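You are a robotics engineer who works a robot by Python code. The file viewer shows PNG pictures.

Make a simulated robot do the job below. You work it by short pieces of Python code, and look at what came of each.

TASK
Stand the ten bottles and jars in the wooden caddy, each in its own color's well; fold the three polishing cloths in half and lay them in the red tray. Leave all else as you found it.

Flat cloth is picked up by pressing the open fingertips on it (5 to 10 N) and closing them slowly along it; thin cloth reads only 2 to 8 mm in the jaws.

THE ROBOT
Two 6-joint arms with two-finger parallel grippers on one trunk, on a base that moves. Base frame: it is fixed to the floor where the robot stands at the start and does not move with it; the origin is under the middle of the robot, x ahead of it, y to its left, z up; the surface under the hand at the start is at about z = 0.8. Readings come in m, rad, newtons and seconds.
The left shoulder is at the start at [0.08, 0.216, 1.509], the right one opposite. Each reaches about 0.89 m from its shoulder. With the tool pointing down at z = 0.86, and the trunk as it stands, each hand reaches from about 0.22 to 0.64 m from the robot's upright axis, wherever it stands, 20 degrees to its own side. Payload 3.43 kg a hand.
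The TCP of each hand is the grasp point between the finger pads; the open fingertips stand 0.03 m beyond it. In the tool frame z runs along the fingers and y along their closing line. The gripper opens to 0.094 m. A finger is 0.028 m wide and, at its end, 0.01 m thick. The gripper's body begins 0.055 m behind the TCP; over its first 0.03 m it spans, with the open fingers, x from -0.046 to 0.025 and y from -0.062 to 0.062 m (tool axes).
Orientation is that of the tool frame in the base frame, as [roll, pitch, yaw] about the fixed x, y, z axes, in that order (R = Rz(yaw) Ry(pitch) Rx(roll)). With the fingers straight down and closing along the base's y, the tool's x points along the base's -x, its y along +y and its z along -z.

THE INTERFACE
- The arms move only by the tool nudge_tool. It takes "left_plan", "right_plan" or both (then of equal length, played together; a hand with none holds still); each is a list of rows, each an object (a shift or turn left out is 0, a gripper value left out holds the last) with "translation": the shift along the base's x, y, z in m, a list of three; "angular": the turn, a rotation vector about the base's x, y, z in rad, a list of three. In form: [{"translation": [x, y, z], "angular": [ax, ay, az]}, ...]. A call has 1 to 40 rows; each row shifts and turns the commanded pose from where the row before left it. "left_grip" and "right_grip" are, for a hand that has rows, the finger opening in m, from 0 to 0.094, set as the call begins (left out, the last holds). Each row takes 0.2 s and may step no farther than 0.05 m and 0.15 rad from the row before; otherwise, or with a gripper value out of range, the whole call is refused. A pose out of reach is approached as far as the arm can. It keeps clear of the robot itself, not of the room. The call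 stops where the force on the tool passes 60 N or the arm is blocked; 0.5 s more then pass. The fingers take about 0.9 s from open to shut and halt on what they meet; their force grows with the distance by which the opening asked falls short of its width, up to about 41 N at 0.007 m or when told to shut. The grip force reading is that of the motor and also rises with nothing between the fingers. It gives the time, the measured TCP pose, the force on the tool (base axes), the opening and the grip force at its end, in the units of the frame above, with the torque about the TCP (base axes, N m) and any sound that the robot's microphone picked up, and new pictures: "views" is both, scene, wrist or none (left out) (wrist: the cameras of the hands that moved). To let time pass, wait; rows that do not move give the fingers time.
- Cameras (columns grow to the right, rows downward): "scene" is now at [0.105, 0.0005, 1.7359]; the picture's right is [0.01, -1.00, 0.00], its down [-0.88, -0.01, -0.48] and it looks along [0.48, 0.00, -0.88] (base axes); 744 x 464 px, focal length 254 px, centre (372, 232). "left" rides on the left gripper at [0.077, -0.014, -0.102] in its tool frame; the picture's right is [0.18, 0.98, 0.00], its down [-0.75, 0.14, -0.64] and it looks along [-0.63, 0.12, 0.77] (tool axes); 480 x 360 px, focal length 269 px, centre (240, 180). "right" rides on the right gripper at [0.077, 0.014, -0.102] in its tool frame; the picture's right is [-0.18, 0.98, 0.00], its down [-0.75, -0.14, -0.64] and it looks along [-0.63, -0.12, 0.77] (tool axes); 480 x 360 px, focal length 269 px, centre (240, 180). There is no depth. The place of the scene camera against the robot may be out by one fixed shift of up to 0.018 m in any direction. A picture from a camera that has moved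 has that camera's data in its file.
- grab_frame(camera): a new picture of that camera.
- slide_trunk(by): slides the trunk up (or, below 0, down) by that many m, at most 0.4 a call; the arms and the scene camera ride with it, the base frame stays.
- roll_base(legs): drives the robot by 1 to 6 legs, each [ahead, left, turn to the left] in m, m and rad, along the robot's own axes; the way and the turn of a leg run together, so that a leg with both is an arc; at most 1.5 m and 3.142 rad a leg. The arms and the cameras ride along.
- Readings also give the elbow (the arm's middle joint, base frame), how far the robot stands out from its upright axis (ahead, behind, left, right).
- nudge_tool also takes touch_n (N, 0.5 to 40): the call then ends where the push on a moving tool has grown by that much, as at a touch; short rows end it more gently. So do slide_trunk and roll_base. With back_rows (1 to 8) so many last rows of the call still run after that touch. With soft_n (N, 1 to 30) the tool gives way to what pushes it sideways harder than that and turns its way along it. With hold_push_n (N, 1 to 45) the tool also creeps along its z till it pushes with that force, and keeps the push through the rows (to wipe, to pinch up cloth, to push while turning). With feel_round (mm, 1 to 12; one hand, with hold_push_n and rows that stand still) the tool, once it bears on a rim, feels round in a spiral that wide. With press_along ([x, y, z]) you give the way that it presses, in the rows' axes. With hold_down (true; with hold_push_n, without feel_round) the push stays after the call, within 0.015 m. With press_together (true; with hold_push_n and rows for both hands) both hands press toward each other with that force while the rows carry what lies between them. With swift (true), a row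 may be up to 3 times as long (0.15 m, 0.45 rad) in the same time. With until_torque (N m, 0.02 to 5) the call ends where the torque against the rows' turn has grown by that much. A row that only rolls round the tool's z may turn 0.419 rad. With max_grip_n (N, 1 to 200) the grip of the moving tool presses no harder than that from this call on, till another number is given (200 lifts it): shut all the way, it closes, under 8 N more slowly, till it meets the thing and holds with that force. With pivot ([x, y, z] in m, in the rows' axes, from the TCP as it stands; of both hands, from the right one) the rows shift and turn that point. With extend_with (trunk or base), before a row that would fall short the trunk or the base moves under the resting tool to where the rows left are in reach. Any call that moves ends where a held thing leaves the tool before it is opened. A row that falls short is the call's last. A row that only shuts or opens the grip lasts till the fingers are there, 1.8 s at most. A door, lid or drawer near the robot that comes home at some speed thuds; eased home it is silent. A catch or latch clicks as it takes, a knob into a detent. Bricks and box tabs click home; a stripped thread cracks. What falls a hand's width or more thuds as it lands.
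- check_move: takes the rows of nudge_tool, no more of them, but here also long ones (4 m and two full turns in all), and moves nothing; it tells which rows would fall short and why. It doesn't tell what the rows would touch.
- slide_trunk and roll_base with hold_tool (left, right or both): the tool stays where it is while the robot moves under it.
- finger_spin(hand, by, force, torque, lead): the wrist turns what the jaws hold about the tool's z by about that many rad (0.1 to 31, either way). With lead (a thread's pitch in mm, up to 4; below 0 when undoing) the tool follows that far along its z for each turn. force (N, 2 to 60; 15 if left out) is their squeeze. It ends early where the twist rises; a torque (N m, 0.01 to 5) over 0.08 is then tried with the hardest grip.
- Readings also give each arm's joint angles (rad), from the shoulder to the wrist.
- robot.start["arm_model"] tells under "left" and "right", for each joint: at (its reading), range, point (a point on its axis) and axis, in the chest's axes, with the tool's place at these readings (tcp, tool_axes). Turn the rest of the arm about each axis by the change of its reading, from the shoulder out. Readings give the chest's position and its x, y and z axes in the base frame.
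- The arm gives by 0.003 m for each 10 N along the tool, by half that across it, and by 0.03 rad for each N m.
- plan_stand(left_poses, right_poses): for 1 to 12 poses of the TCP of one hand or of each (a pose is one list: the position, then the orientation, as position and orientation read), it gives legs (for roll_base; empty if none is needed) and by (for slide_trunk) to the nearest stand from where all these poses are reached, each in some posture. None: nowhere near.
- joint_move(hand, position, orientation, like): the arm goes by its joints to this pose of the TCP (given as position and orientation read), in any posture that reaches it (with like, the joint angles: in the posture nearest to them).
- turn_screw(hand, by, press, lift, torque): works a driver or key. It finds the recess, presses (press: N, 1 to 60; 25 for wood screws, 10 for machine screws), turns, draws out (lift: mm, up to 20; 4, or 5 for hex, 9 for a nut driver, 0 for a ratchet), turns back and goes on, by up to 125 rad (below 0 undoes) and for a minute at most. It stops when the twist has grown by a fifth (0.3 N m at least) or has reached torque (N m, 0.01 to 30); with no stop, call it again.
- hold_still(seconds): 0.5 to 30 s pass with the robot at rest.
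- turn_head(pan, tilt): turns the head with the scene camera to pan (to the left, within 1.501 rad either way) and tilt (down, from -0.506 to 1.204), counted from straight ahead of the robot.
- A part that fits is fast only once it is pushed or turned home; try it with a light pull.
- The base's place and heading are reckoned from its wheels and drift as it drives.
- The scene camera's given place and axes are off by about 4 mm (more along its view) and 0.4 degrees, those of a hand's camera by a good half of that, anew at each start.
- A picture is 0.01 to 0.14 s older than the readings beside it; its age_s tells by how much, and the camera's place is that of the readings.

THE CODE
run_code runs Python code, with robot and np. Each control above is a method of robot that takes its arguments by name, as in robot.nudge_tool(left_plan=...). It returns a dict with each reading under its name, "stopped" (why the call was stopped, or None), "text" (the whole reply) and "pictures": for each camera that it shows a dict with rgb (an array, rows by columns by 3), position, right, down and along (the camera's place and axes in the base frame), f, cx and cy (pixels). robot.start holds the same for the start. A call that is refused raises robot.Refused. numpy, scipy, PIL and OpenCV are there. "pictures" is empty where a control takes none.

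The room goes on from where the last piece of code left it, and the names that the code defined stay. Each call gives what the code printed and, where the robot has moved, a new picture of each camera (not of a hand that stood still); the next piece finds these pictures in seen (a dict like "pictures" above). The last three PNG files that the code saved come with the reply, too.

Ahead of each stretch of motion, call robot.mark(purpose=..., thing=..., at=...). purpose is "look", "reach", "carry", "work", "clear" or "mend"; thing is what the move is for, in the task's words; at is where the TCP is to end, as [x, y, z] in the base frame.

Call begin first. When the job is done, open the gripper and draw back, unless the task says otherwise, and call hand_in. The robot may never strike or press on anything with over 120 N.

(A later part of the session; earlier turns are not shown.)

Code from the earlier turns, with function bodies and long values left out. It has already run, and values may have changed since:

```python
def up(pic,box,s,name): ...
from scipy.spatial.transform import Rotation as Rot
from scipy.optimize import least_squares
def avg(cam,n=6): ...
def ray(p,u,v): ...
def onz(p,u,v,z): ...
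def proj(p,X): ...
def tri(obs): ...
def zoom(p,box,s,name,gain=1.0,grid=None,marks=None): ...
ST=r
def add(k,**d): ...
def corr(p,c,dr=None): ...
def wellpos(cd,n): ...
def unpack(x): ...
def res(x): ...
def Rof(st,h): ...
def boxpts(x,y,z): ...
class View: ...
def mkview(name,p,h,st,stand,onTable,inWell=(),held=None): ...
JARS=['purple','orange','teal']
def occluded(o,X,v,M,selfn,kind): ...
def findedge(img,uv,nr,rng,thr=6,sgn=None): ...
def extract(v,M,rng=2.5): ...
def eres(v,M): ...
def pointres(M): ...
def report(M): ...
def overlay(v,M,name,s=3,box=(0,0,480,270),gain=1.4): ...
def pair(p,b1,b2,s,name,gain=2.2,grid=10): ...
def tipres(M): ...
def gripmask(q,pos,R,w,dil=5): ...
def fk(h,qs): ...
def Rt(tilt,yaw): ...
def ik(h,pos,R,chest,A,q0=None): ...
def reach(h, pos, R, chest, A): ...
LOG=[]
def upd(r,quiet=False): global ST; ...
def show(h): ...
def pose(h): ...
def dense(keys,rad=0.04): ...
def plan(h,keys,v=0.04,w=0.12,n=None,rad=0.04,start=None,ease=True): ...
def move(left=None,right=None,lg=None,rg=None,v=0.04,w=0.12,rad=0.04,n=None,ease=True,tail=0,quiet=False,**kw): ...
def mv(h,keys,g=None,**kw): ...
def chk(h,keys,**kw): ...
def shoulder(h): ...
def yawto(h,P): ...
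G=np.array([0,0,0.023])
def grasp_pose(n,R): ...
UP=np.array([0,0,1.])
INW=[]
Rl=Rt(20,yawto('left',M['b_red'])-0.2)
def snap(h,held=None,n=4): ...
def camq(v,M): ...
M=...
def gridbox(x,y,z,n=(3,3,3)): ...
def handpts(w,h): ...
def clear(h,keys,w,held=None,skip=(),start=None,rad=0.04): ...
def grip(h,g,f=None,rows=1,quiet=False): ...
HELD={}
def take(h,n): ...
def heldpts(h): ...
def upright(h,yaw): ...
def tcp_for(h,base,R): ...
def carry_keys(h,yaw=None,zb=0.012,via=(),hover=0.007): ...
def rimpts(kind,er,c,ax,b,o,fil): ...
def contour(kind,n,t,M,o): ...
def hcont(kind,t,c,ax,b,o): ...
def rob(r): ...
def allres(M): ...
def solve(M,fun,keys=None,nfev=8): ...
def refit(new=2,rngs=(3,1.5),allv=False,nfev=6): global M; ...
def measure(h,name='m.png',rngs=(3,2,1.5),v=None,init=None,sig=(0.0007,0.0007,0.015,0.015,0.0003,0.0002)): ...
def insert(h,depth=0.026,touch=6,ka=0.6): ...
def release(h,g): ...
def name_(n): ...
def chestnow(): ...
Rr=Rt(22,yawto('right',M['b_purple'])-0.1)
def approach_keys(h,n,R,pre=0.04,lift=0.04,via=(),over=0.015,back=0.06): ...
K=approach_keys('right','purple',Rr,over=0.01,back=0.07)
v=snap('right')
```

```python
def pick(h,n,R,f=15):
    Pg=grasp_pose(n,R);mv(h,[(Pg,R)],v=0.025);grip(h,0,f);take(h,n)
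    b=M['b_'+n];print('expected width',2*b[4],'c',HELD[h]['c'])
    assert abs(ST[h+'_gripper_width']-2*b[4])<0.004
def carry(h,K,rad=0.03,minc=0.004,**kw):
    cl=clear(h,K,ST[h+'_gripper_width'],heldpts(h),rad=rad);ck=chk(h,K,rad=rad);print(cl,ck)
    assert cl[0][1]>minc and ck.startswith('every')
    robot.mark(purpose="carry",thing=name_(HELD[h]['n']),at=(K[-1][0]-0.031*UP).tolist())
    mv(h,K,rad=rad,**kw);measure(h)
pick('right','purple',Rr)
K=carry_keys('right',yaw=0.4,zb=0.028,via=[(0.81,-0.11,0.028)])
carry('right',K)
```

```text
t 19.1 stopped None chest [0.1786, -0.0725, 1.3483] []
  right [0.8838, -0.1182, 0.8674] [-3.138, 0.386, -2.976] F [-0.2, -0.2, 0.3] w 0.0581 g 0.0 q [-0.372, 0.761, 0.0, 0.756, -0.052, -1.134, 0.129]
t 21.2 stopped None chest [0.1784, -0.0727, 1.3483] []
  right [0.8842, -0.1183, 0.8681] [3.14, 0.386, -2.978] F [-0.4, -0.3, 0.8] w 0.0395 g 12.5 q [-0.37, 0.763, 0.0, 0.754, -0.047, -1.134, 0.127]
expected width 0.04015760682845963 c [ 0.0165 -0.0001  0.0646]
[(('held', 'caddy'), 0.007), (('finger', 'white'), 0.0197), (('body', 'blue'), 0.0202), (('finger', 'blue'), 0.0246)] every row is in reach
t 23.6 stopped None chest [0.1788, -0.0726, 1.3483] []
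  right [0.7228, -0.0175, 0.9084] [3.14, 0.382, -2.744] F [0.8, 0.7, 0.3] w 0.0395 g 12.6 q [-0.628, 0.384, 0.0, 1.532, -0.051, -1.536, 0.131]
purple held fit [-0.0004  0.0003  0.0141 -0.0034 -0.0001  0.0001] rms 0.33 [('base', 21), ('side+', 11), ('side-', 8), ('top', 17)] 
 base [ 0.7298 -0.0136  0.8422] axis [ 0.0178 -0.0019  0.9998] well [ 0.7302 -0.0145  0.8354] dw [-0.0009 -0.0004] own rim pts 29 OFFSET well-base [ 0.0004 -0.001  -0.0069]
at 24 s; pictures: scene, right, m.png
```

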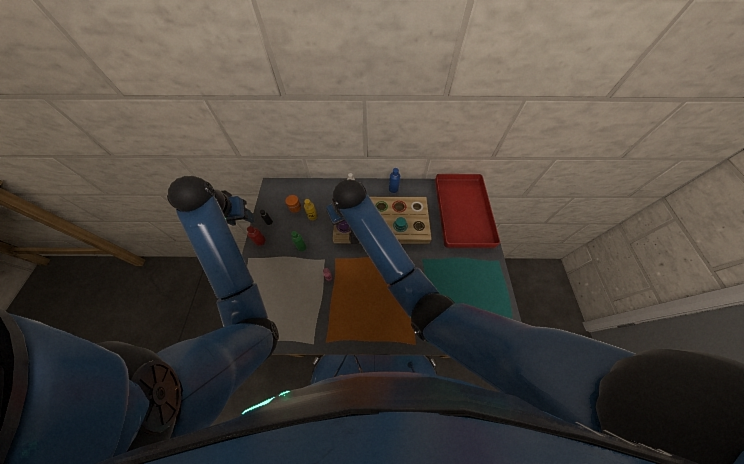

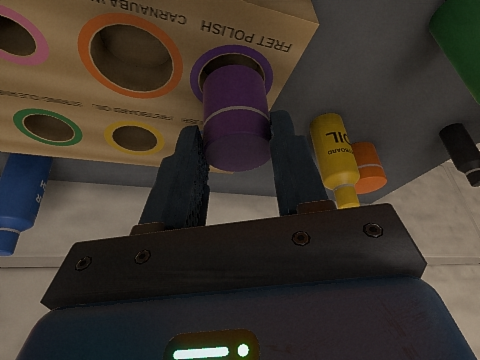

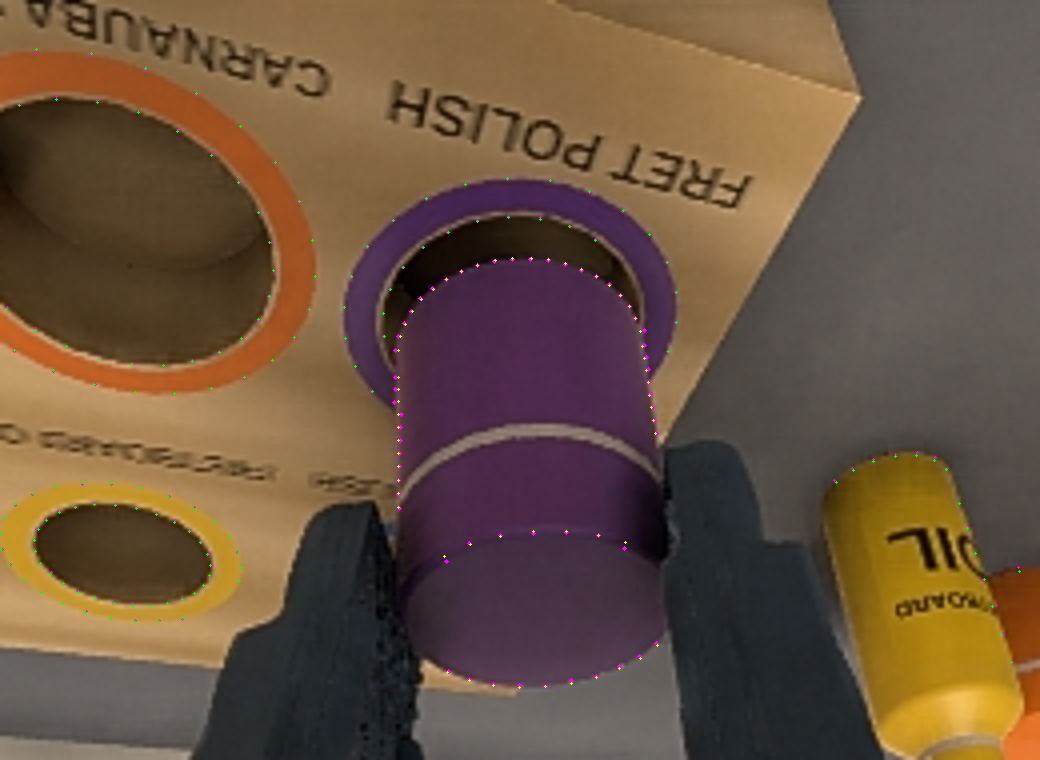

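```python
d=insert('right',ka=0.3)
assert d<-0.021
release('right',0.05)
for tl in (20,22,24,26):
    R_=Rt(tl,yawto('right',M['b_white']));print(tl,reach('right',grasp_pose('white',R_),R_,*chestnow()))
refit(1,rngs=(1.5,));print(M['cd'],M['zt'],M['C'],M['b_white'],M['b_blue'])
```

```text
t 25.4 stopped None chest [0.1777, -0.0728, 1.3484] []
  right [0.7227, -0.0182, 0.8779] [-3.14, 0.394, -2.742] F [0.5, -0.2, 3.7] w 0.0395 g 12.0 q [-0.628, 0.363, 0.0, 1.463, -0.056, -1.436, 0.136]
base rel. well [ 0.0003  0.0004 -0.0235]
t 26.5 stopped None chest [0.1787, -0.0725, 1.3482] []
  right [0.7231, -0.0181, 0.8774] [-3.14, 0.394, -2.742] F [0.4, 0.0, -0.1] w 0.0505 g 0.1 q [-0.628, 0.361, 0.0, 1.464, -0.056, -1.436, 0.136]
20 (np.float64(0.006003405972228482), np.float64(0.9060184943842997), np.float64(2.081877462146106))
22 (np.float64(0.011833117420274042), np.float64(0.891555255226204), np.float64(1.9742687076934824))
24 (np.float64(0.0174236992352359), np.float64(0.8922065860562371), np.float64(1.8942659578440009))
26 (np.float64(0.022762192121007607), np.float64(0.9011735713767448), np.float64(1.829103556004793))
cost 107.5 2308 12.8
[ 0.7597 -0.1407 -0.0843  0.0619  0.0778  0.8349] [0.8015] [[-0.0139 -0.007   0.0139  0.0014  0.0005 -0.0025]
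 [ 0.0006 -0.0004  0.0048  0.0012 -0.0004  0.002 ]
 [ 0.0018 -0.001  -0.0088  0.0011  0.0017  0.0001]] [ 0.9012 -0.0438  0.0135  0.0881  0.008 ] [ 0.8968 -0.2007  0.0189  0.1031  0.0103]
at 27 s; pictures: scene, right
```

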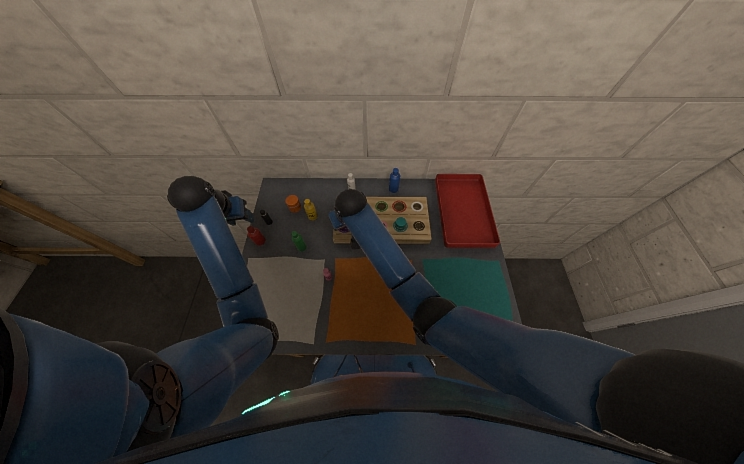

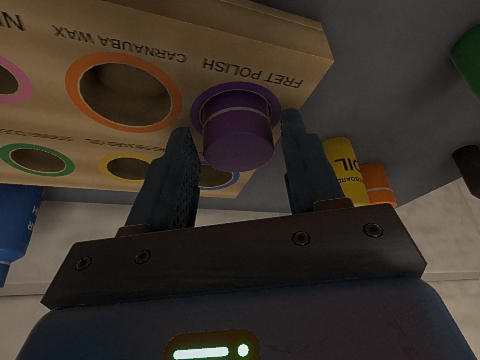

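```python
def grasp_pose(n,R):
    b=M['b_'+n];d=0.0055 if n in JARS else 0.0075
    return np.array([b[0],b[1],M['zt'][0]+b[3]-d])-R@G
def local(v,n,rngs=(3,1.5)):
    global M
    for rng in rngs:
        extract(v,M,rng);b0=M['b_'+n].copy();keep=[e for e in v.E if e[1]==n and e[0] not in('hole','ring')];allE=v.E;v.E=keep
        def f(N): return np.r_[rob(np.concatenate(eres(v,N))/0.7)*0.7,(N['b_'+n]-B0)/[0.001,0.001,0.0004,0.0005,0.0005]]
        if rng==rngs[0]: B0=b0
        M,s=solve(M,f,['b_'+n]);v.E=allE
    print(n,'moved by',M['b_'+n]-B0,'pts',sum(len(e[2]) for e in keep),'rms',np.sqrt(np.mean(s.fun**2)).round(2))
def goto_pick(h,n,R,g=None,skip=(),minc=0.005,other=None,**kw):
    K=approach_keys(h,n,R,**kw);w=g or ST[h+'_gripper_width']
    cl=clear(h,K,max(w,ST[h+'_gripper_width']),skip=skip);cl2=clear(h,[(grasp_pose(n,R),R)],w,skip=[n],start=K[-1][:2]);ck=chk(h,K+[(grasp_pose(n,R),R)]);print(cl,cl2,ck)
    assert cl[0][1]>minc and cl2[0][1]>minc and ck.startswith('every')
    robot.mark(purpose="reach",thing=name_(n),at=grasp_pose(n,R).tolist())
    mv(h,K,g=g,**(other or {}));v=snap(h);local(v,n);overlay(v,M,'v.png',2,(0,0,480,240))
Rr=Rt(23,yawto('right',M['b_white']))
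goto_pick('right','white',Rr,skip=['purple'],pre=0.03,lift=0.05,over=0.015)
```

```text
[(('finger', 'caddy'), 0.0094), (('finger', 'white'), 0.0236), (('body', 'wall'), 0.0329), (('finger', 'wall'), 0.042)] [(('body', 'wall'), 0.0329), (('finger', 'wall'), 0.042), (('finger', 'caddy'), 0.0437), (('body', 'blue'), 0.0797)] every row is in reach
t 28.6 stopped None chest [0.1786, -0.0725, 1.3483] []
  right [0.8927, -0.0474, 0.9318] [-3.138, 0.4, -2.775] F [-1.4, 0.4, 1.0] w 0.0505 g 0.0 q [-0.452, 0.867, 0.0, 0.754, -0.002, -1.222, -0.003]
white moved by [-0.0004  0.0001 -0.0001 -0.0002 -0.0001] pts 39 rms 0.27
at 29 s; pictures: scene, right, v.png
```

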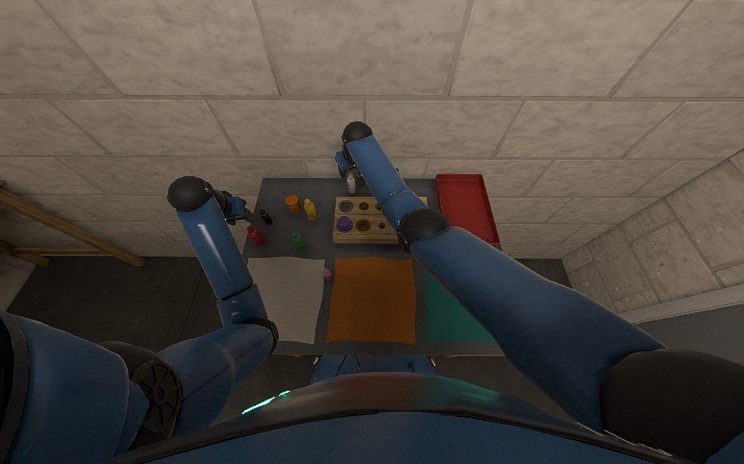

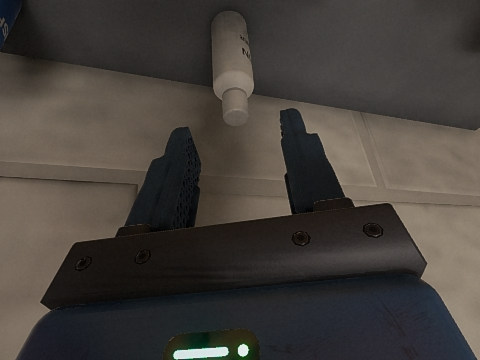

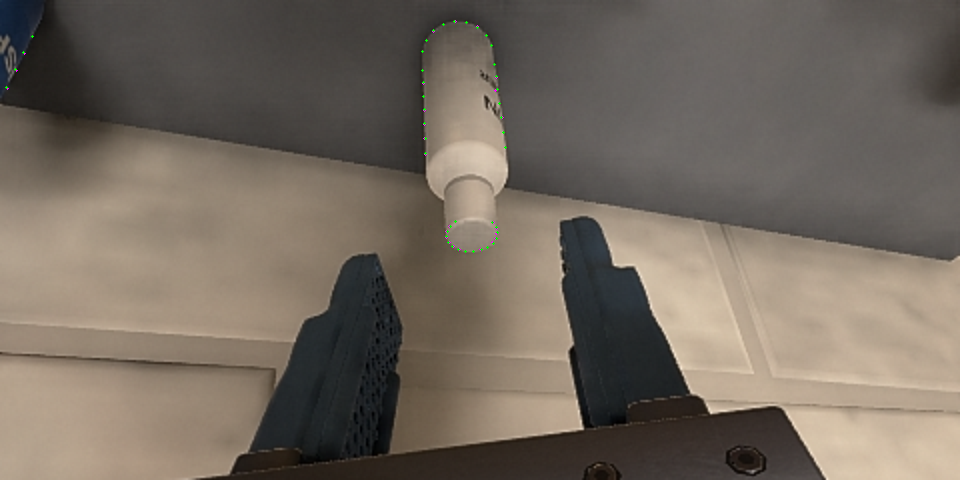

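```python
def pick(h,n,R,f=15,g=None):
    Pg=grasp_pose(n,R);mv(h,[(Pg,R)],g=g,v=0.025);grip(h,0,f);take(h,n)
    b=M['b_'+n];print('expected width',2*b[4],'c',HELD[h]['c'])
    assert abs(ST[h+'_gripper_width']-2*b[4])<0.004
pick('right','white',Rr,g=0.032)
K=carry_keys('right',yaw=0.05,zb=0.028,via=[(0.81,-0.15,0.028)])
carry('right',K)
```

```text
t 29.6 stopped None chest [0.1786, -0.0724, 1.3483] []
  right [0.8922, -0.0472, 0.9024] [3.136, 0.4, -2.787] F [-0.4, 0.7, -0.2] w 0.0384 g 0.0 q [-0.452, 0.885, 0.0, 0.625, 0.002, -1.11, 0.007]
t 32.0 stopped None chest [0.1788, -0.0725, 1.3483] []
  right [0.8927, -0.0465, 0.9027] [3.138, 0.394, -2.787] F [-0.2, 0.6, -0.2] w 0.015 g 12.6 q [-0.452, 0.895, 0.0, 0.609, 0.002, -1.108, 0.007]
expected width 0.015814767769995297 c [ 0.0309 -0.0003  0.0968]
[(('held', 'caddy'), 0.007), (('body', 'wall'), 0.0328), (('finger', 'caddy'), 0.048), (('finger', 'wall'), 0.05)] every row is in reach
t 34.4 stopped None chest [0.1788, -0.0725, 1.3483] []
  right [0.7788, -0.2681, 0.9426] [-3.142, 0.4, -3.087] F [0.0, 0.5, 1.4] w 0.015 g 12.3 q [-0.138, 0.354, 0.0, 1.684, 0.002, -1.639, -0.005]
white held fit [0.0008 0.0002 0.0026 0.0057 0.0002 0.    ] rms 0.3 [('base', 21), ('side+', 11), ('side-', 12), ('top', 8)] 
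 base [ 0.7886 -0.2681  0.8417] axis [-0.0035  0.0084  1.    ] well [ 0.7881 -0.2673  0.8349] dw [0. 0.] own rim pts 32 OFFSET well-base [-0.0005  0.0008 -0.0068]
at 34 s; pictures: scene, right, m.png
```

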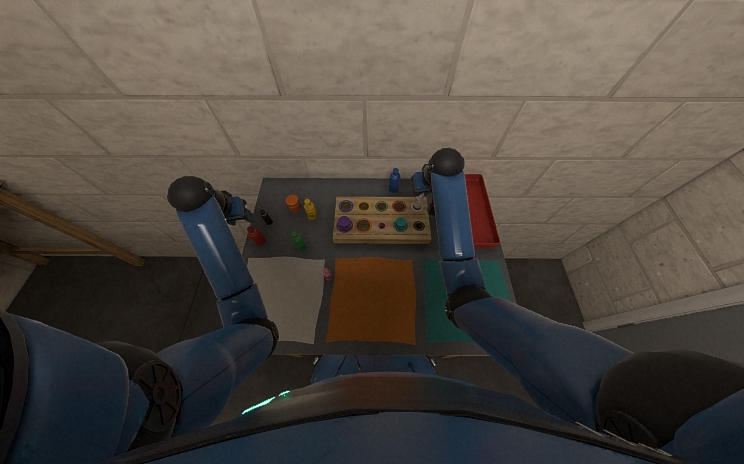

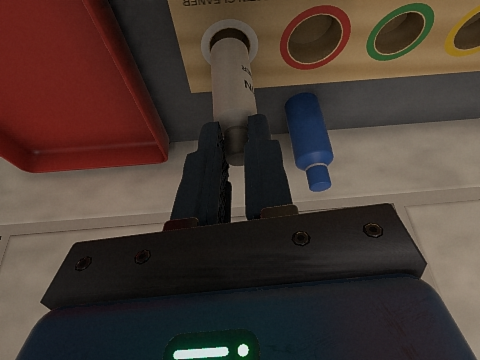

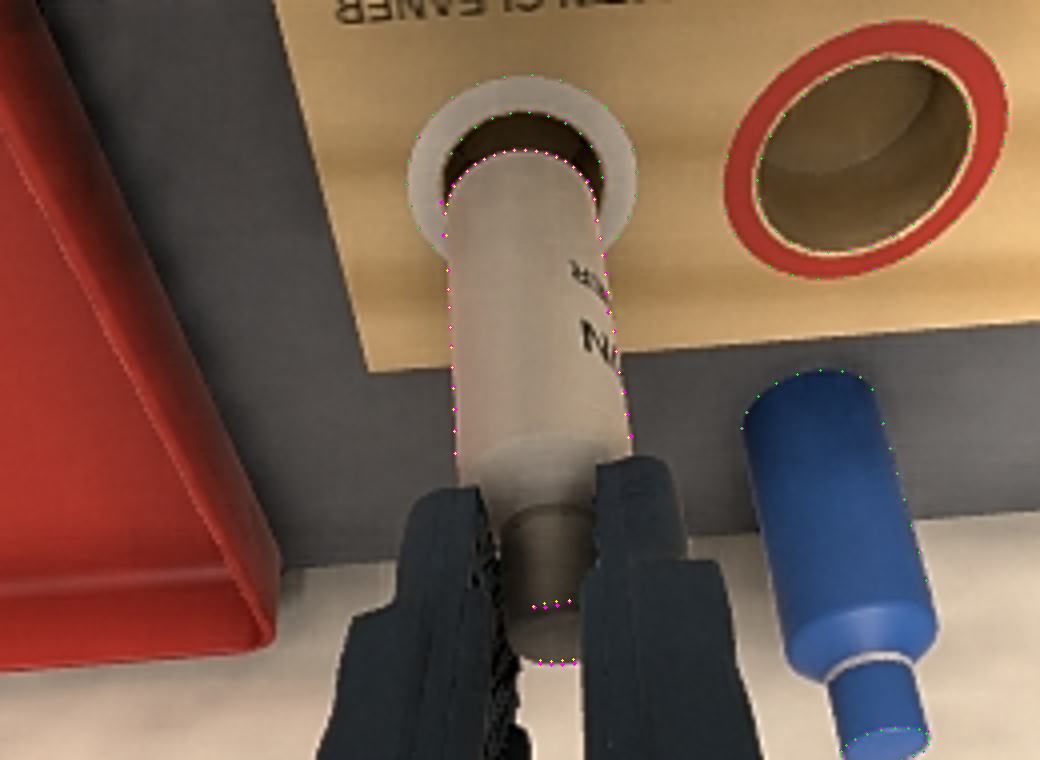

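```python
d=insert('right',ka=0.3)
assert d<-0.021
release('right',0.038)
Rr=Rt(20,yawto('right',M['b_blue'])+0.05)
goto_pick('right','blue',Rr,skip=['white'],pre=0.028,lift=0.04,over=0.008,back=0.03)
```

```text
t 36.2 stopped None chest [0.1783, -0.0724, 1.3483] []
  right [0.7781, -0.2678, 0.9121] [3.133, 0.405, -3.091] F [0.1, 1.0, 4.4] w 0.015 g 11.7 q [-0.134, 0.325, 0.0, 1.627, 0.01, -1.546, -0.005]
base rel. well [ 0.0003  0.0003 -0.0236]
t 37.0 stopped None chest [0.1788, -0.0726, 1.3482] []
  right [0.7786, -0.2678, 0.9095] [3.133, 0.396, -3.091] F [-0.3, 0.7, 1.5] w 0.038 g 0.0 q [-0.136, 0.328, 0.0, 1.616, 0.01, -1.548, -0.005]
[(('finger', 'blue'), 0.016), (('body', 'wall'), 0.0294), (('finger', 'wall'), 0.0399), (('finger', 'caddy'), 0.0413)] [(('body', 'wall'), 0.0294), (('finger', 'wall'), 0.0399), (('finger', 'caddy'), 0.0652), (('cam', 'white'), 0.068)] every row is in reach
t 38.8 stopped None chest [0.1785, -0.0726, 1.3483] []
  right [0.889, -0.2017, 0.9474] [-3.135, 0.351, -2.951] F [-0.1, 1.4, 0.7] w 0.038 g 0.0 q [-0.229, 0.728, 0.0, 1.077, 0.01, -1.454, -0.049]
blue moved by [-0.      0.0001 -0.     -0.     -0.    ] pts 37 rms 0.24
at 39 s; pictures: scene, right, v.png
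```

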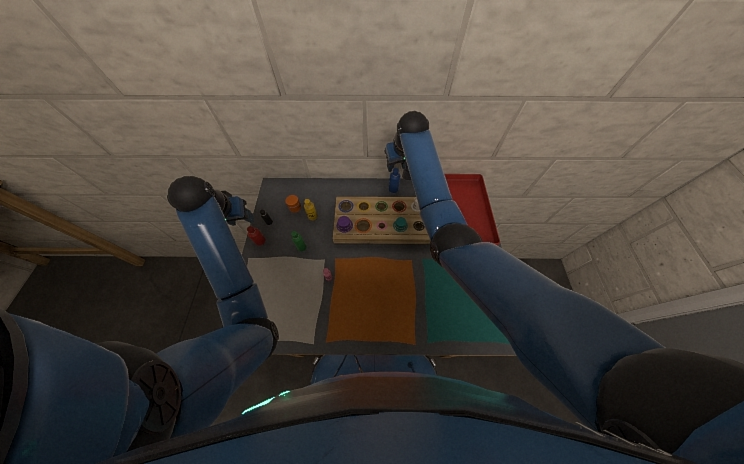

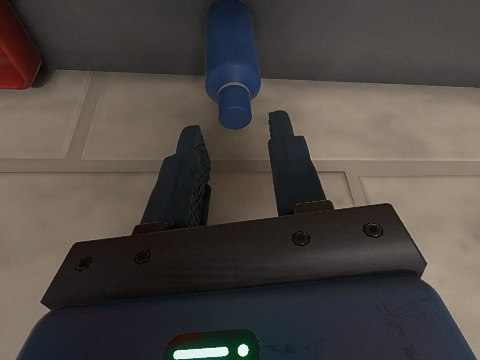

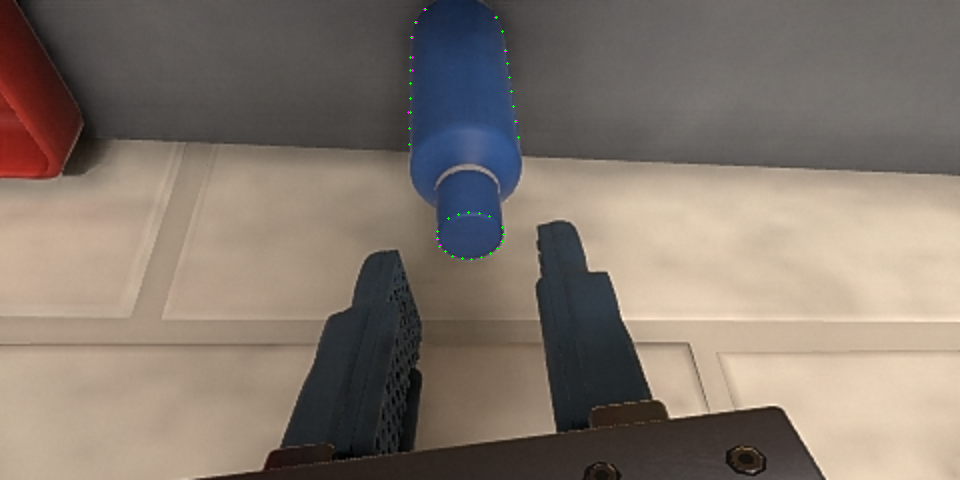

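```python
pick('right','blue',Rr,f=18)
K=carry_keys('right',yaw=0.38,zb=0.028)
carry('right',K)
```

```text
t 39.8 stopped None chest [0.1787, -0.0726, 1.3483] []
  right [0.8888, -0.2025, 0.9187] [3.136, 0.347, -2.948] F [-0.8, 0.4, 0.6] w 0.038 g 0.0 q [-0.223, 0.723, 0.0, 0.998, 0.026, -1.375, -0.063]
t 41.3 stopped None chest [0.1785, -0.0726, 1.3483] []
  right [0.8891, -0.2022, 0.9189] [3.136, 0.346, -2.948] F [-0.9, 0.2, 1.5] w 0.0198 g 15.7 q [-0.223, 0.724, 0.0, 0.995, 0.026, -1.375, -0.063]
expected width 0.020591720117602054 c [ 0.0325 -0.0005  0.1131]
[(('held', 'caddy'), 0.007), (('body', 'wall'), 0.0289), (('held', 'purple'), 0.039), (('finger', 'wall'), 0.0424)] every row is in reach
t 43.7 stopped None chest [0.1788, -0.0726, 1.3483] []
  right [0.8015, -0.0236, 0.9591] [3.14, 0.347, -2.765] F [-0.2, 0.9, 0.5] w 0.0198 g 14.9 q [-0.546, 0.632, 0.0, 1.292, -0.024, -1.576, 0.075]
blue held fit [0.     0.0003 0.002  0.0004 0.0001 0.0001] rms 0.27 [('base', 21), ('side+', 12), ('side-', 11), ('top', 9)] 
 base [ 0.8089 -0.0208  0.8418] axis [-0.0003  0.0035  1.    ] well [ 0.8087 -0.0208  0.8349] dw [-0.0002 -0.0001] own rim pts 27 OFFSET well-base [-0.0002 -0.0001 -0.0069]
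at 44 s; pictures: scene, right, m.png
```

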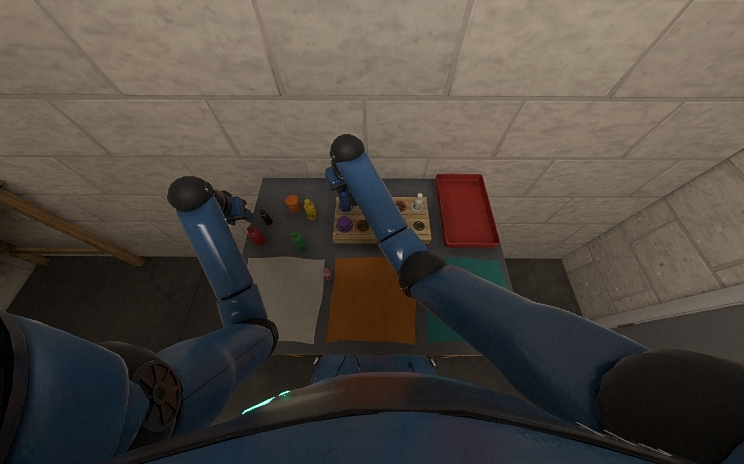

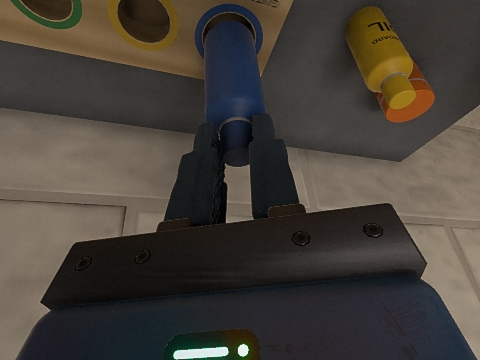

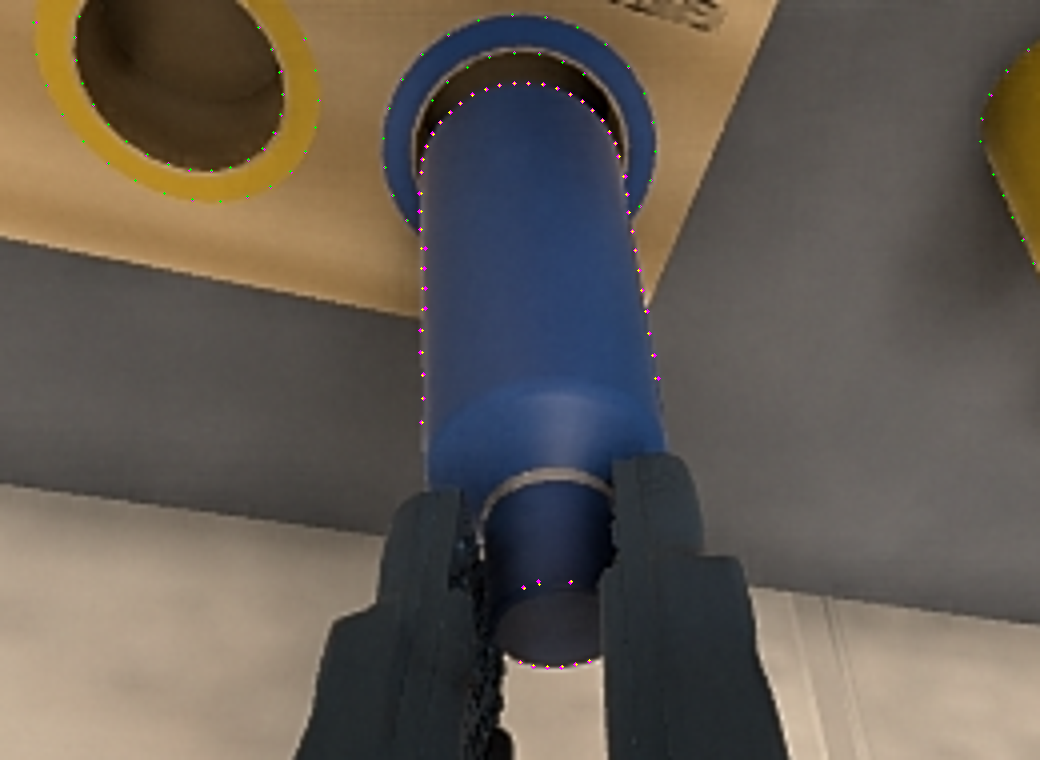

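```python
d=insert('right',ka=0.3,depth=0.0255)
assert d<-0.021
release('right',0.038)
Rr=Rt(17,0.6)
P,R0_=pose('right')
print(reach('right',grasp_pose('pink',Rr)+0.09*UP,Rr,*chestnow()))
goto_pick('right','pink',Rr,skip=['blue'],pre=0.035,lift=0.035,over=0.03,back=-0.02)
```

```text
t 45.3 stopped None chest [0.1786, -0.0725, 1.3483] []
  right [0.8021, -0.0235, 0.9288] [3.14, 0.349, -2.765] F [-0.4, -0.2, 3.3] w 0.0198 g 15.4 q [-0.546, 0.614, 0.0, 1.225, -0.024, -1.491, 0.077]
base rel. well [ 0.001   0.0002 -0.0234]
t 46.3 stopped None chest [0.1786, -0.0725, 1.3482] []
  right [0.8014, -0.0236, 0.9269] [3.14, 0.351, -2.765] F [0.3, 0.1, 0.0] w 0.0378 g 0.2 q [-0.546, 0.609, 0.0, 1.225, -0.024, -1.485, 0.077]
(np.float64(0.24049007366052555), np.float64(0.0890794509868802), np.float64(0.6121302429362367))
[(('finger', 'pink'), 0.023), (('finger', 'purple'), 0.0505), (('finger', 'caddy'), 0.059), (('finger', 'green'), 0.069)] [(('finger', 'caddy'), 0.0895), (('finger', 'green'), 0.1135), (('finger', 'purple'), 0.1195), (('body', 'green'), 0.1225)] every row is in reach
t 48.4 stopped None chest [0.1785, -0.0729, 1.3483] []
  right [0.5598, 0.0383, 0.915] [3.135, 0.298, -2.543] F [1.1, 0.3, 0.5] w 0.0378 g 0.0 q [-0.922, 0.188, 0.0, 1.857, -0.063, -1.752, 0.211]
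pink moved by [-0.0005 -0.0005 -0.     -0.0001  0.0001] pts 41 rms 0.27
at 48 s; pictures: scene, right, v.png
```

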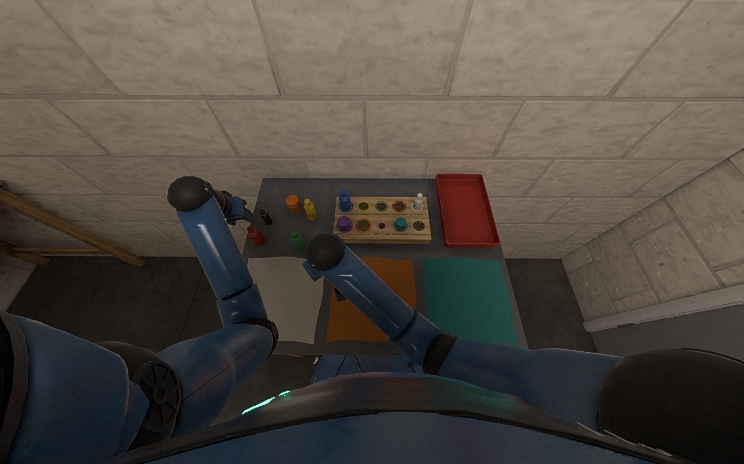

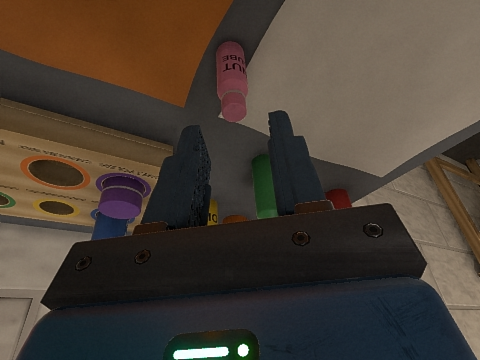

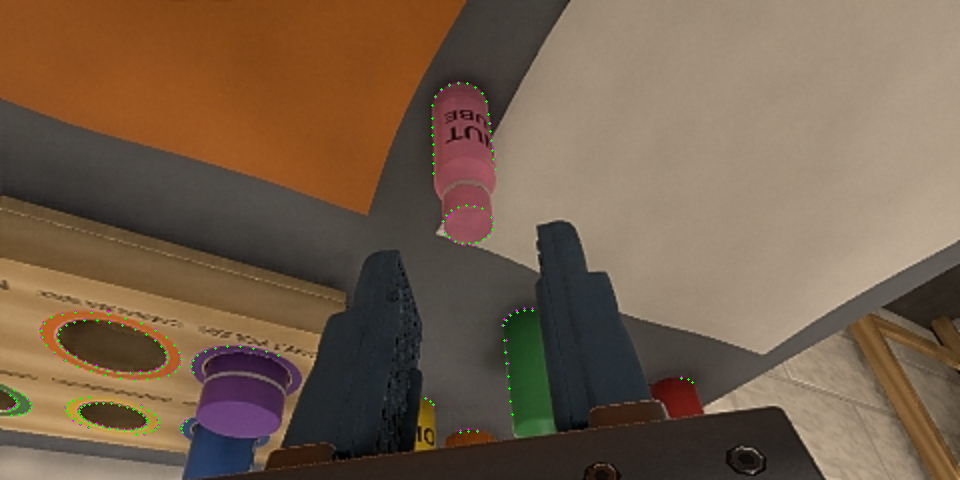

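```python
def grasp_pose(n,R):
    b=M['b_'+n];d=0.0055 if n in JARS else min(0.0075,0.19*b[3]-0.008)
    return np.array([b[0],b[1],M['zt'][0]+b[3]-d])-R@G
pick('right','pink',Rr,f=15)
K=carry_keys('right',yaw=0.25,zb=0.028,via=[(0.64,-0.09,0.028)])
carry('right',K)
```

```text
t 49.3 stopped None chest [0.1786, -0.0724, 1.3483] []
  right [0.5602, 0.0384, 0.8835] [-3.141, 0.292, -2.541] F [0.5, -0.1, 0.2] w 0.0378 g 0.0 q [-0.922, 0.166, 0.0, 1.784, -0.066, -1.665, 0.216]
t 51.8 stopped None chest [0.1784, -0.0726, 1.3483] []
  right [0.5602, 0.0383, 0.8835] [-3.138, 0.295, -2.539] F [0.3, -0.3, 0.8] w 0.0147 g 12.3 q [-0.923, 0.164, 0.0, 1.785, -0.07, -1.662, 0.216]
expected width 0.016000915891099126 c [0.0179 0.0002 0.0803]
[(('held', 'caddy'), 0.007), (('held', 'teal'), 0.0346), (('finger', 'teal'), 0.0388), (('finger', 'caddy'), 0.0562)] every row is in reach
t 54.2 stopped None chest [0.1784, -0.0725, 1.3483] []
  right [0.7155, -0.1392, 0.9229] [-3.14, 0.292, -2.892] F [-0.2, -0.5, -0.8] w 0.0147 g 12.1 q [-0.415, 0.297, 0.0, 1.731, -0.024, -1.737, 0.068]
pink held fit [0.0001 0.0002 0.0022 0.0044 0.     0.    ] rms 0.29 [('base', 21), ('side+', 11), ('side-', 9), ('top', 6)] 
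 base [ 0.7212 -0.1377  0.8409] axis [0.0056 0.0033 1.    ] well [ 0.7208 -0.1376  0.8349] dw [-0.0001 -0.0002] own rim pts 28 OFFSET well-base [-0.0004  0.0001 -0.006 ]
at 54 s; pictures: scene, right, m.png
```

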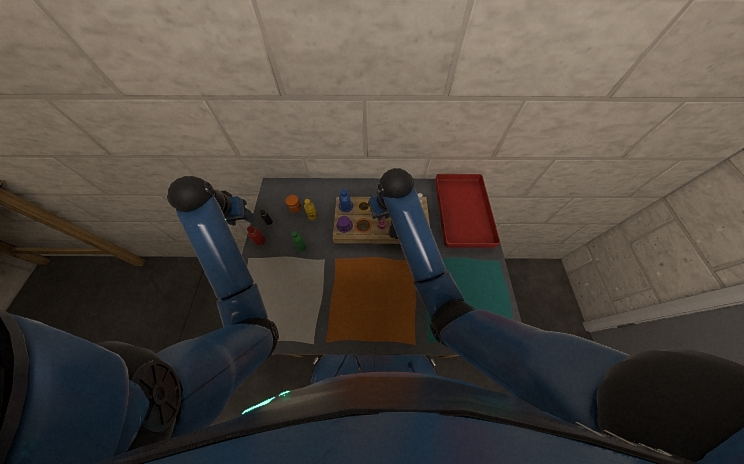

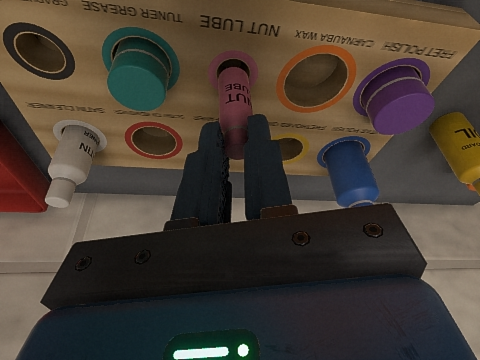

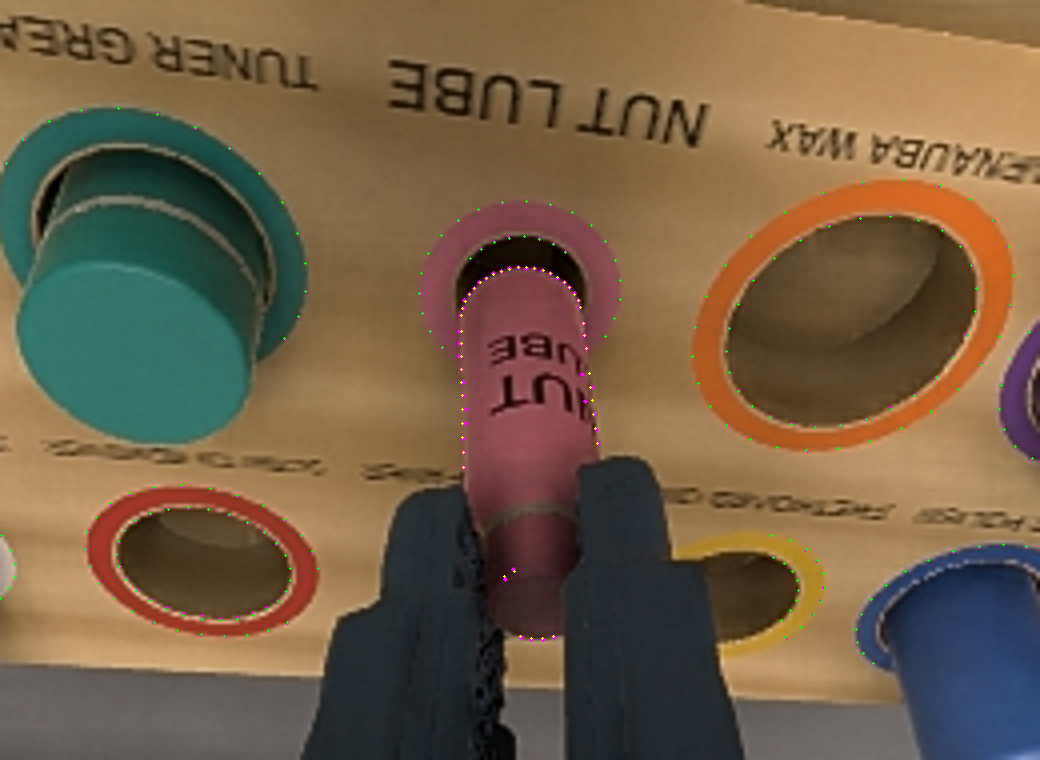

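```python
d=insert('right',ka=0.3,depth=0.0255)
assert d<-0.021
release('right',0.038)
v=snap('left');refit(7,rngs=(1.5,));report(M);local(v,'red');overlay(v,M,'v.png',2,(0,0,480,240))
P,R0_=pose('right');Rp=Rt(17,-0.25)
KR=[(P+0.045*UP,R0_,0.025),(np.array([0.64,-0.30,0.95]),Rt(17,0.0),0.08),(np.array([0.60,-0.48,0.95]),Rp)]
print(clear('right',KR,0.038,skip=['pink']),chk('right',KR),reach('right',KR[1][0],KR[1][1],*chestnow()),reach('right',KR[2][0],KR[2][1],*chestnow()))
print(clear('left',[(grasp_pose('red',Rl),Rl)],0.04,skip=['red']))
```

```text
t 55.9 stopped None chest [0.1784, -0.0725, 1.3483] []
  right [0.7141, -0.1393, 0.8935] [-3.14, 0.295, -2.892] F [-0.5, 0.4, 3.2] w 0.0147 g 12.0 q [-0.415, 0.267, 0.0, 1.676, -0.024, -1.649, 0.072]
base rel. well [-0.0007 -0.0001 -0.0233]
t 56.7 stopped None chest [0.1787, -0.0725, 1.3482] []
  right [0.7141, -0.1393, 0.8918] [-3.14, 0.295, -2.892] F [0.2, 0.1, 0.0] w 0.0377 g 0.0 q [-0.415, 0.265, 0.0, 1.674, -0.024, -1.646, 0.072]
cost 139.3 3378 12.7
[[-0.0138 -0.007   0.0139  0.0015  0.0004 -0.0028]
 [ 0.0007 -0.0003  0.0049  0.0019 -0.0005  0.0018]
 [ 0.0018 -0.001  -0.0087  0.0011  0.0019 -0.    ]]
[-0.0002 -0.0009  0.0005]
[ 0.7598 -0.1408 -0.084   0.0619  0.0779  0.8348]
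[0.8013]
[0.0063]
blue    well [ 0.8089 -0.0208  0.8348] rh [0.0198] bottle [ 0.8969 -0.2006  0.0189  0.1032  0.0103]
yellow  well [ 0.8038 -0.0824  0.8348] rh [0.0174] bottle [0.7968 0.0997 0.0166 0.0934 0.0088]
green   well [ 0.7986 -0.1441  0.8348] rh [0.0158] bottle [0.6774 0.1322 0.0145 0.0989 0.0084]
red     well [ 0.7934 -0.2057  0.8348] rh [0.0188] bottle [0.7134 0.2735 0.018  0.0841 0.0098]
white   well [ 0.7882 -0.2674  0.8348] rh [0.0146] bottle [ 0.9012 -0.0438  0.0135  0.0882  0.008 ]
purple  well [ 0.7313 -0.0142  0.8348] rh [0.0213] bottle [ 0.8935 -0.1165  0.0198  0.051   0.0201]
orange  well [ 0.7261 -0.0759  0.8348] rh [0.0228] bottle [0.8406 0.1652 0.0219 0.0465 0.0218]
pink    well [ 0.7209 -0.1375  0.8348] rh [0.0115] bottle [0.5656 0.0421 0.0106 0.0642 0.008 ]
teal    well [ 0.7158 -0.1992  0.8348] rh [0.0183] bottle [ 0.8891 -0.2956  0.0167  0.0494  0.017 ]
black   well [ 0.7106 -0.2608  0.8348] rh [0.0128] bottle [0.7847 0.2511 0.0115 0.0677 0.0084]
red moved by [ 0. -0.  0.  0.  0.] pts 32 rms 0.22
[(('finger', 'teal'), 0.0117), (('finger', 'caddy'), 0.0242), (('finger', 'purple'), 0.0684), (('body', 'teal'), 0.0777)] every row is in reach (np.float64(0.28723954034255955), np.float64(0.10482179018875692), np.float64(0.43778808527406854)) (np.float64(0.2815413730121459), np.float64(0.1002014950206851), np.float64(0.4584439996601519))
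[(('finger', 'black'), 0.0452), (('body', 'green'), 0.0754), (('finger', 'green'), 0.0878), (('body', 'black'), 0.1072)]
at 57 s; pictures: scene, right, v.png
```

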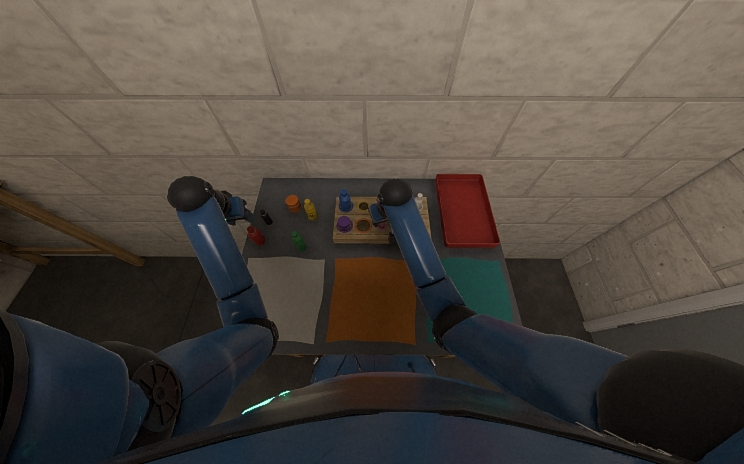

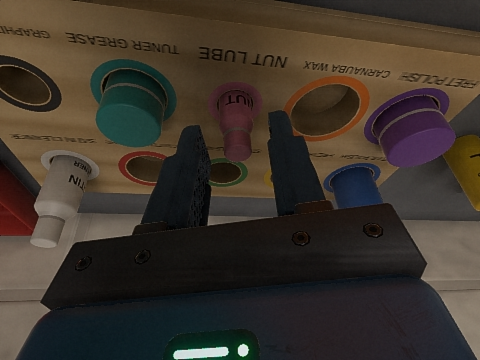

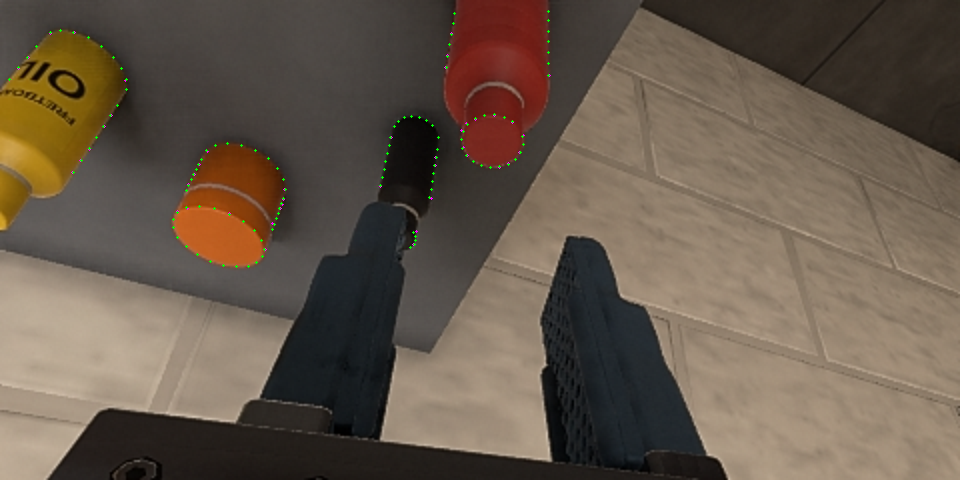

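```python
Pg=grasp_pose('red',Rl)
robot.mark(purpose="reach",thing="red bottle",at=Pg.tolist())
move(left=[(Pg,Rl)],right=KR)
grip('left',0,18);take('left','red');print(HELD['left']['c'])
assert abs(ST['left_gripper_width']-2*M['b_red'][4])<0.004
K=carry_keys('left',yaw=-0.5,zb=0.06,via=[(0.738,0.115,0.062),(0.745,-0.04,0.062),(0.78,-0.15,0.062)])
carry('left',K,rad=0.04)
```

```text
t 59.6 stopped None chest [0.1785, -0.0725, 1.3483] []
  left [0.7043, 0.2736, 0.8993] [-3.142, 0.346, -3.035] F [0.4, -1.4, -2.1] w 0.0404 g 0.0 q [0.442, 0.112, 0.0, 1.894, 0.082, -1.669, -0.223]
  right [0.6002, -0.4803, 0.9504] [3.138, 0.302, 2.892] F [0.6, 0.4, 1.2] w 0.0377 g 0.1 q [0.426, 0.087, 0.0, 2.108, 0.086, -1.904, -0.225]
t 61.1 stopped None chest [0.1783, -0.0728, 1.3483] []
  left [0.7046, 0.2727, 0.9] [-3.142, 0.354, -3.035] F [1.5, 0.5, -0.6] w 0.0187 g 15.1 q [0.44, 0.108, 0.0, 1.897, 0.084, -1.662, -0.222]
[ 0.0259 -0.      0.0956]
[(('held', 'caddy'), 0.007), (('held', 'blue'), 0.027), (('held', 'green'), 0.0298), (('held', 'white'), 0.0305)] every row is in reach
t 64.9 stopped None chest [0.1787, -0.0724, 1.3483] []
  left [0.7852, -0.2012, 0.9403] [3.14, 0.351, 2.643] F [1.0, -1.4, -2.0] w 0.0186 g 14.8 q [-0.508, 0.571, 0.0, 1.337, -0.035, -1.557, 0.093]
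red held fit [ 0.0001  0.0001 -0.0062  0.0039 -0.      0.0001] rms 0.29 [('base', 20), ('side+', 12), ('side-', 12), ('top', 11)] 
 base [ 0.7934 -0.2055  0.8416] axis [-0.0041  0.0015  1.    ] well [ 0.7946 -0.2056  0.8348] dw [0.0012 0.0002] own rim pts 18 OFFSET well-base [ 0.0011 -0.0001 -0.0068]
at 65 s; pictures: scene, right, left, m.png
```

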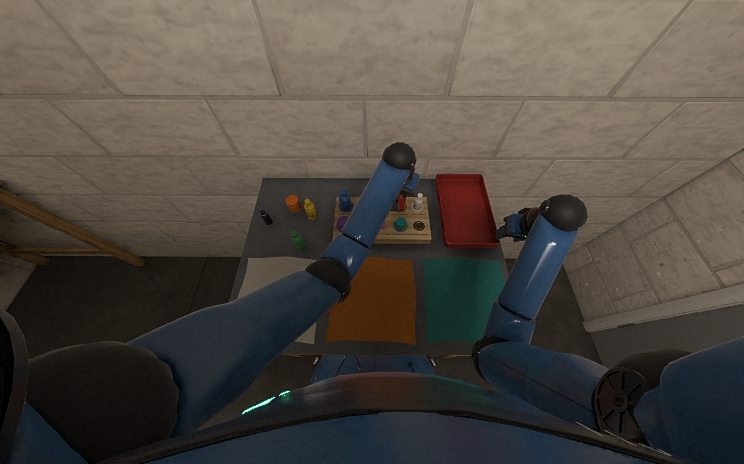

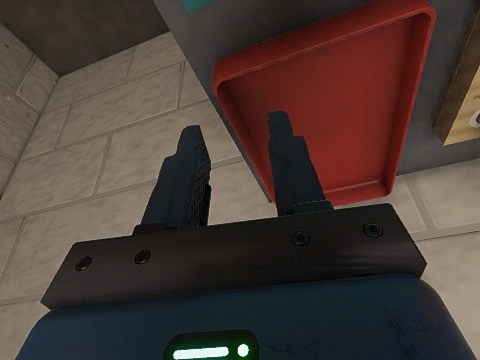

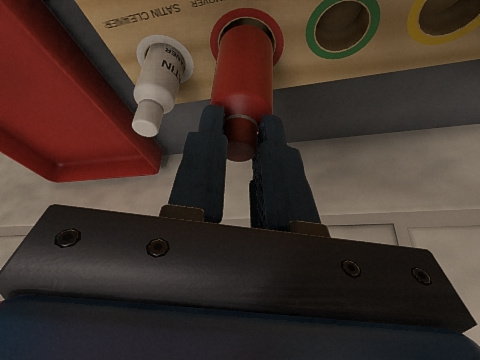

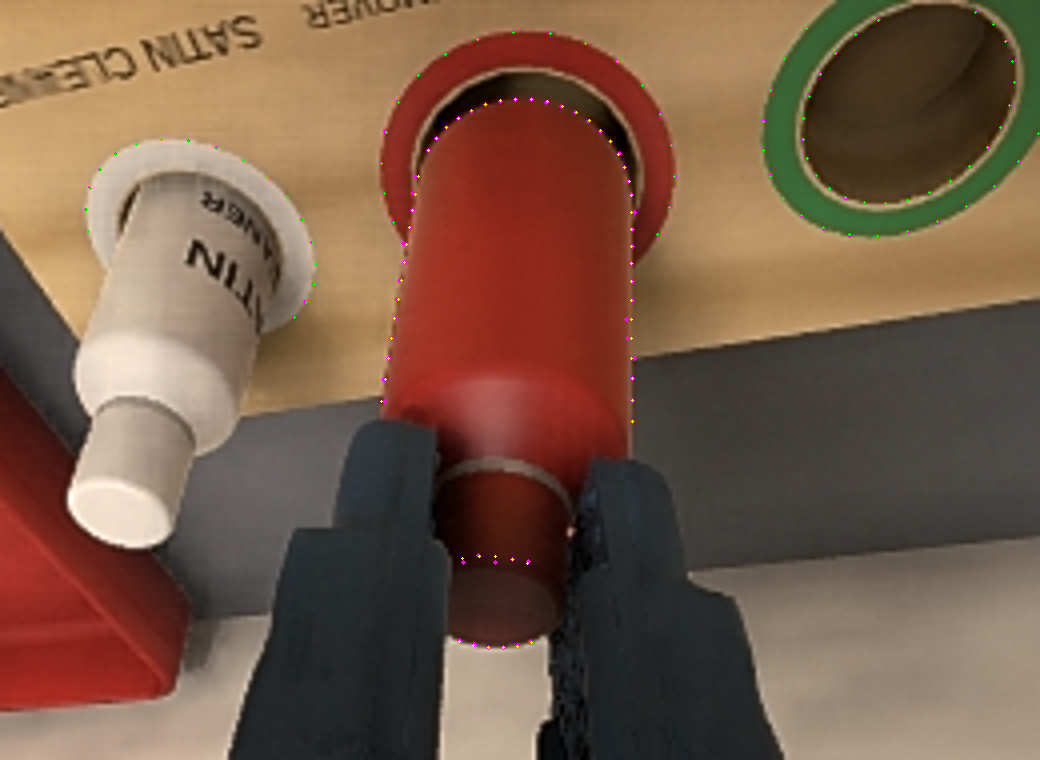

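```python
v=HELD['left']['fit']['v']
for sig in (0.003,0.0007):
    def shifted(d): N=dict(M);N['cd']=M['cd']+[d[0],d[1],0,0,0,d[2]];N['vp']=M['vp']*0;return N
    wt=[1 if e[0] in('hole','ring') else 0 for e in v.E]
    print(least_squares(lambda d:np.concatenate([rob(r_/0.5)*w_ for r_,w_ in zip(eres(v,shifted(d)),wt)]+[d/sig]),np.zeros(3),x_scale=1e-3).x)
b_old=M['b_red'].copy();zt_old=M['zt'][0]
refit(1,rngs=(2,));print(M['C'],M['cd'],M['zt'],M['b_red'],M['vp'][-1])
gs=LOG[-2];Pq=np.array(gs['left_position']);Rq=Rof(gs,'left');b=M['b_red']
HELD['left'].update(c=Rq.T@(np.array([b[0],b[1],M['zt'][0]])-Pq));print(HELD['left']['c'])
measure('left',v=v)
```

```text
[0.001  0.0002 0.0005]
[0.001  0.0002 0.0005]
cost 142.9 3475 12.5
[[-0.0137 -0.0072  0.0139  0.0015  0.0003 -0.0031]
 [ 0.0005 -0.0004  0.0048  0.0018  0.0003  0.0011]
 [ 0.0018 -0.001  -0.0086  0.0007  0.0022 -0.0002]] [ 0.76   -0.1408 -0.0838  0.0619  0.0779  0.8348] [0.8014] [0.7134 0.2735 0.018  0.084  0.0098] [-0.0006 -0.0001 -0.0003]
[ 0.0259 -0.0002  0.0956]
red held fit [ 0.0001  0.0001 -0.0061  0.0033 -0.      0.0001] rms 0.29 [('base', 20), ('side+', 12), ('side-', 12), ('top', 11)] 
 base [ 0.7934 -0.2055  0.8416] axis [-0.004   0.0009  1.    ] well [ 0.7945 -0.2056  0.8348] dw [0.0008 0.0001] own rim pts 18 OFFSET well-base [ 0.0012 -0.0001 -0.0069]
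at 65 s; pictures: m.png
```

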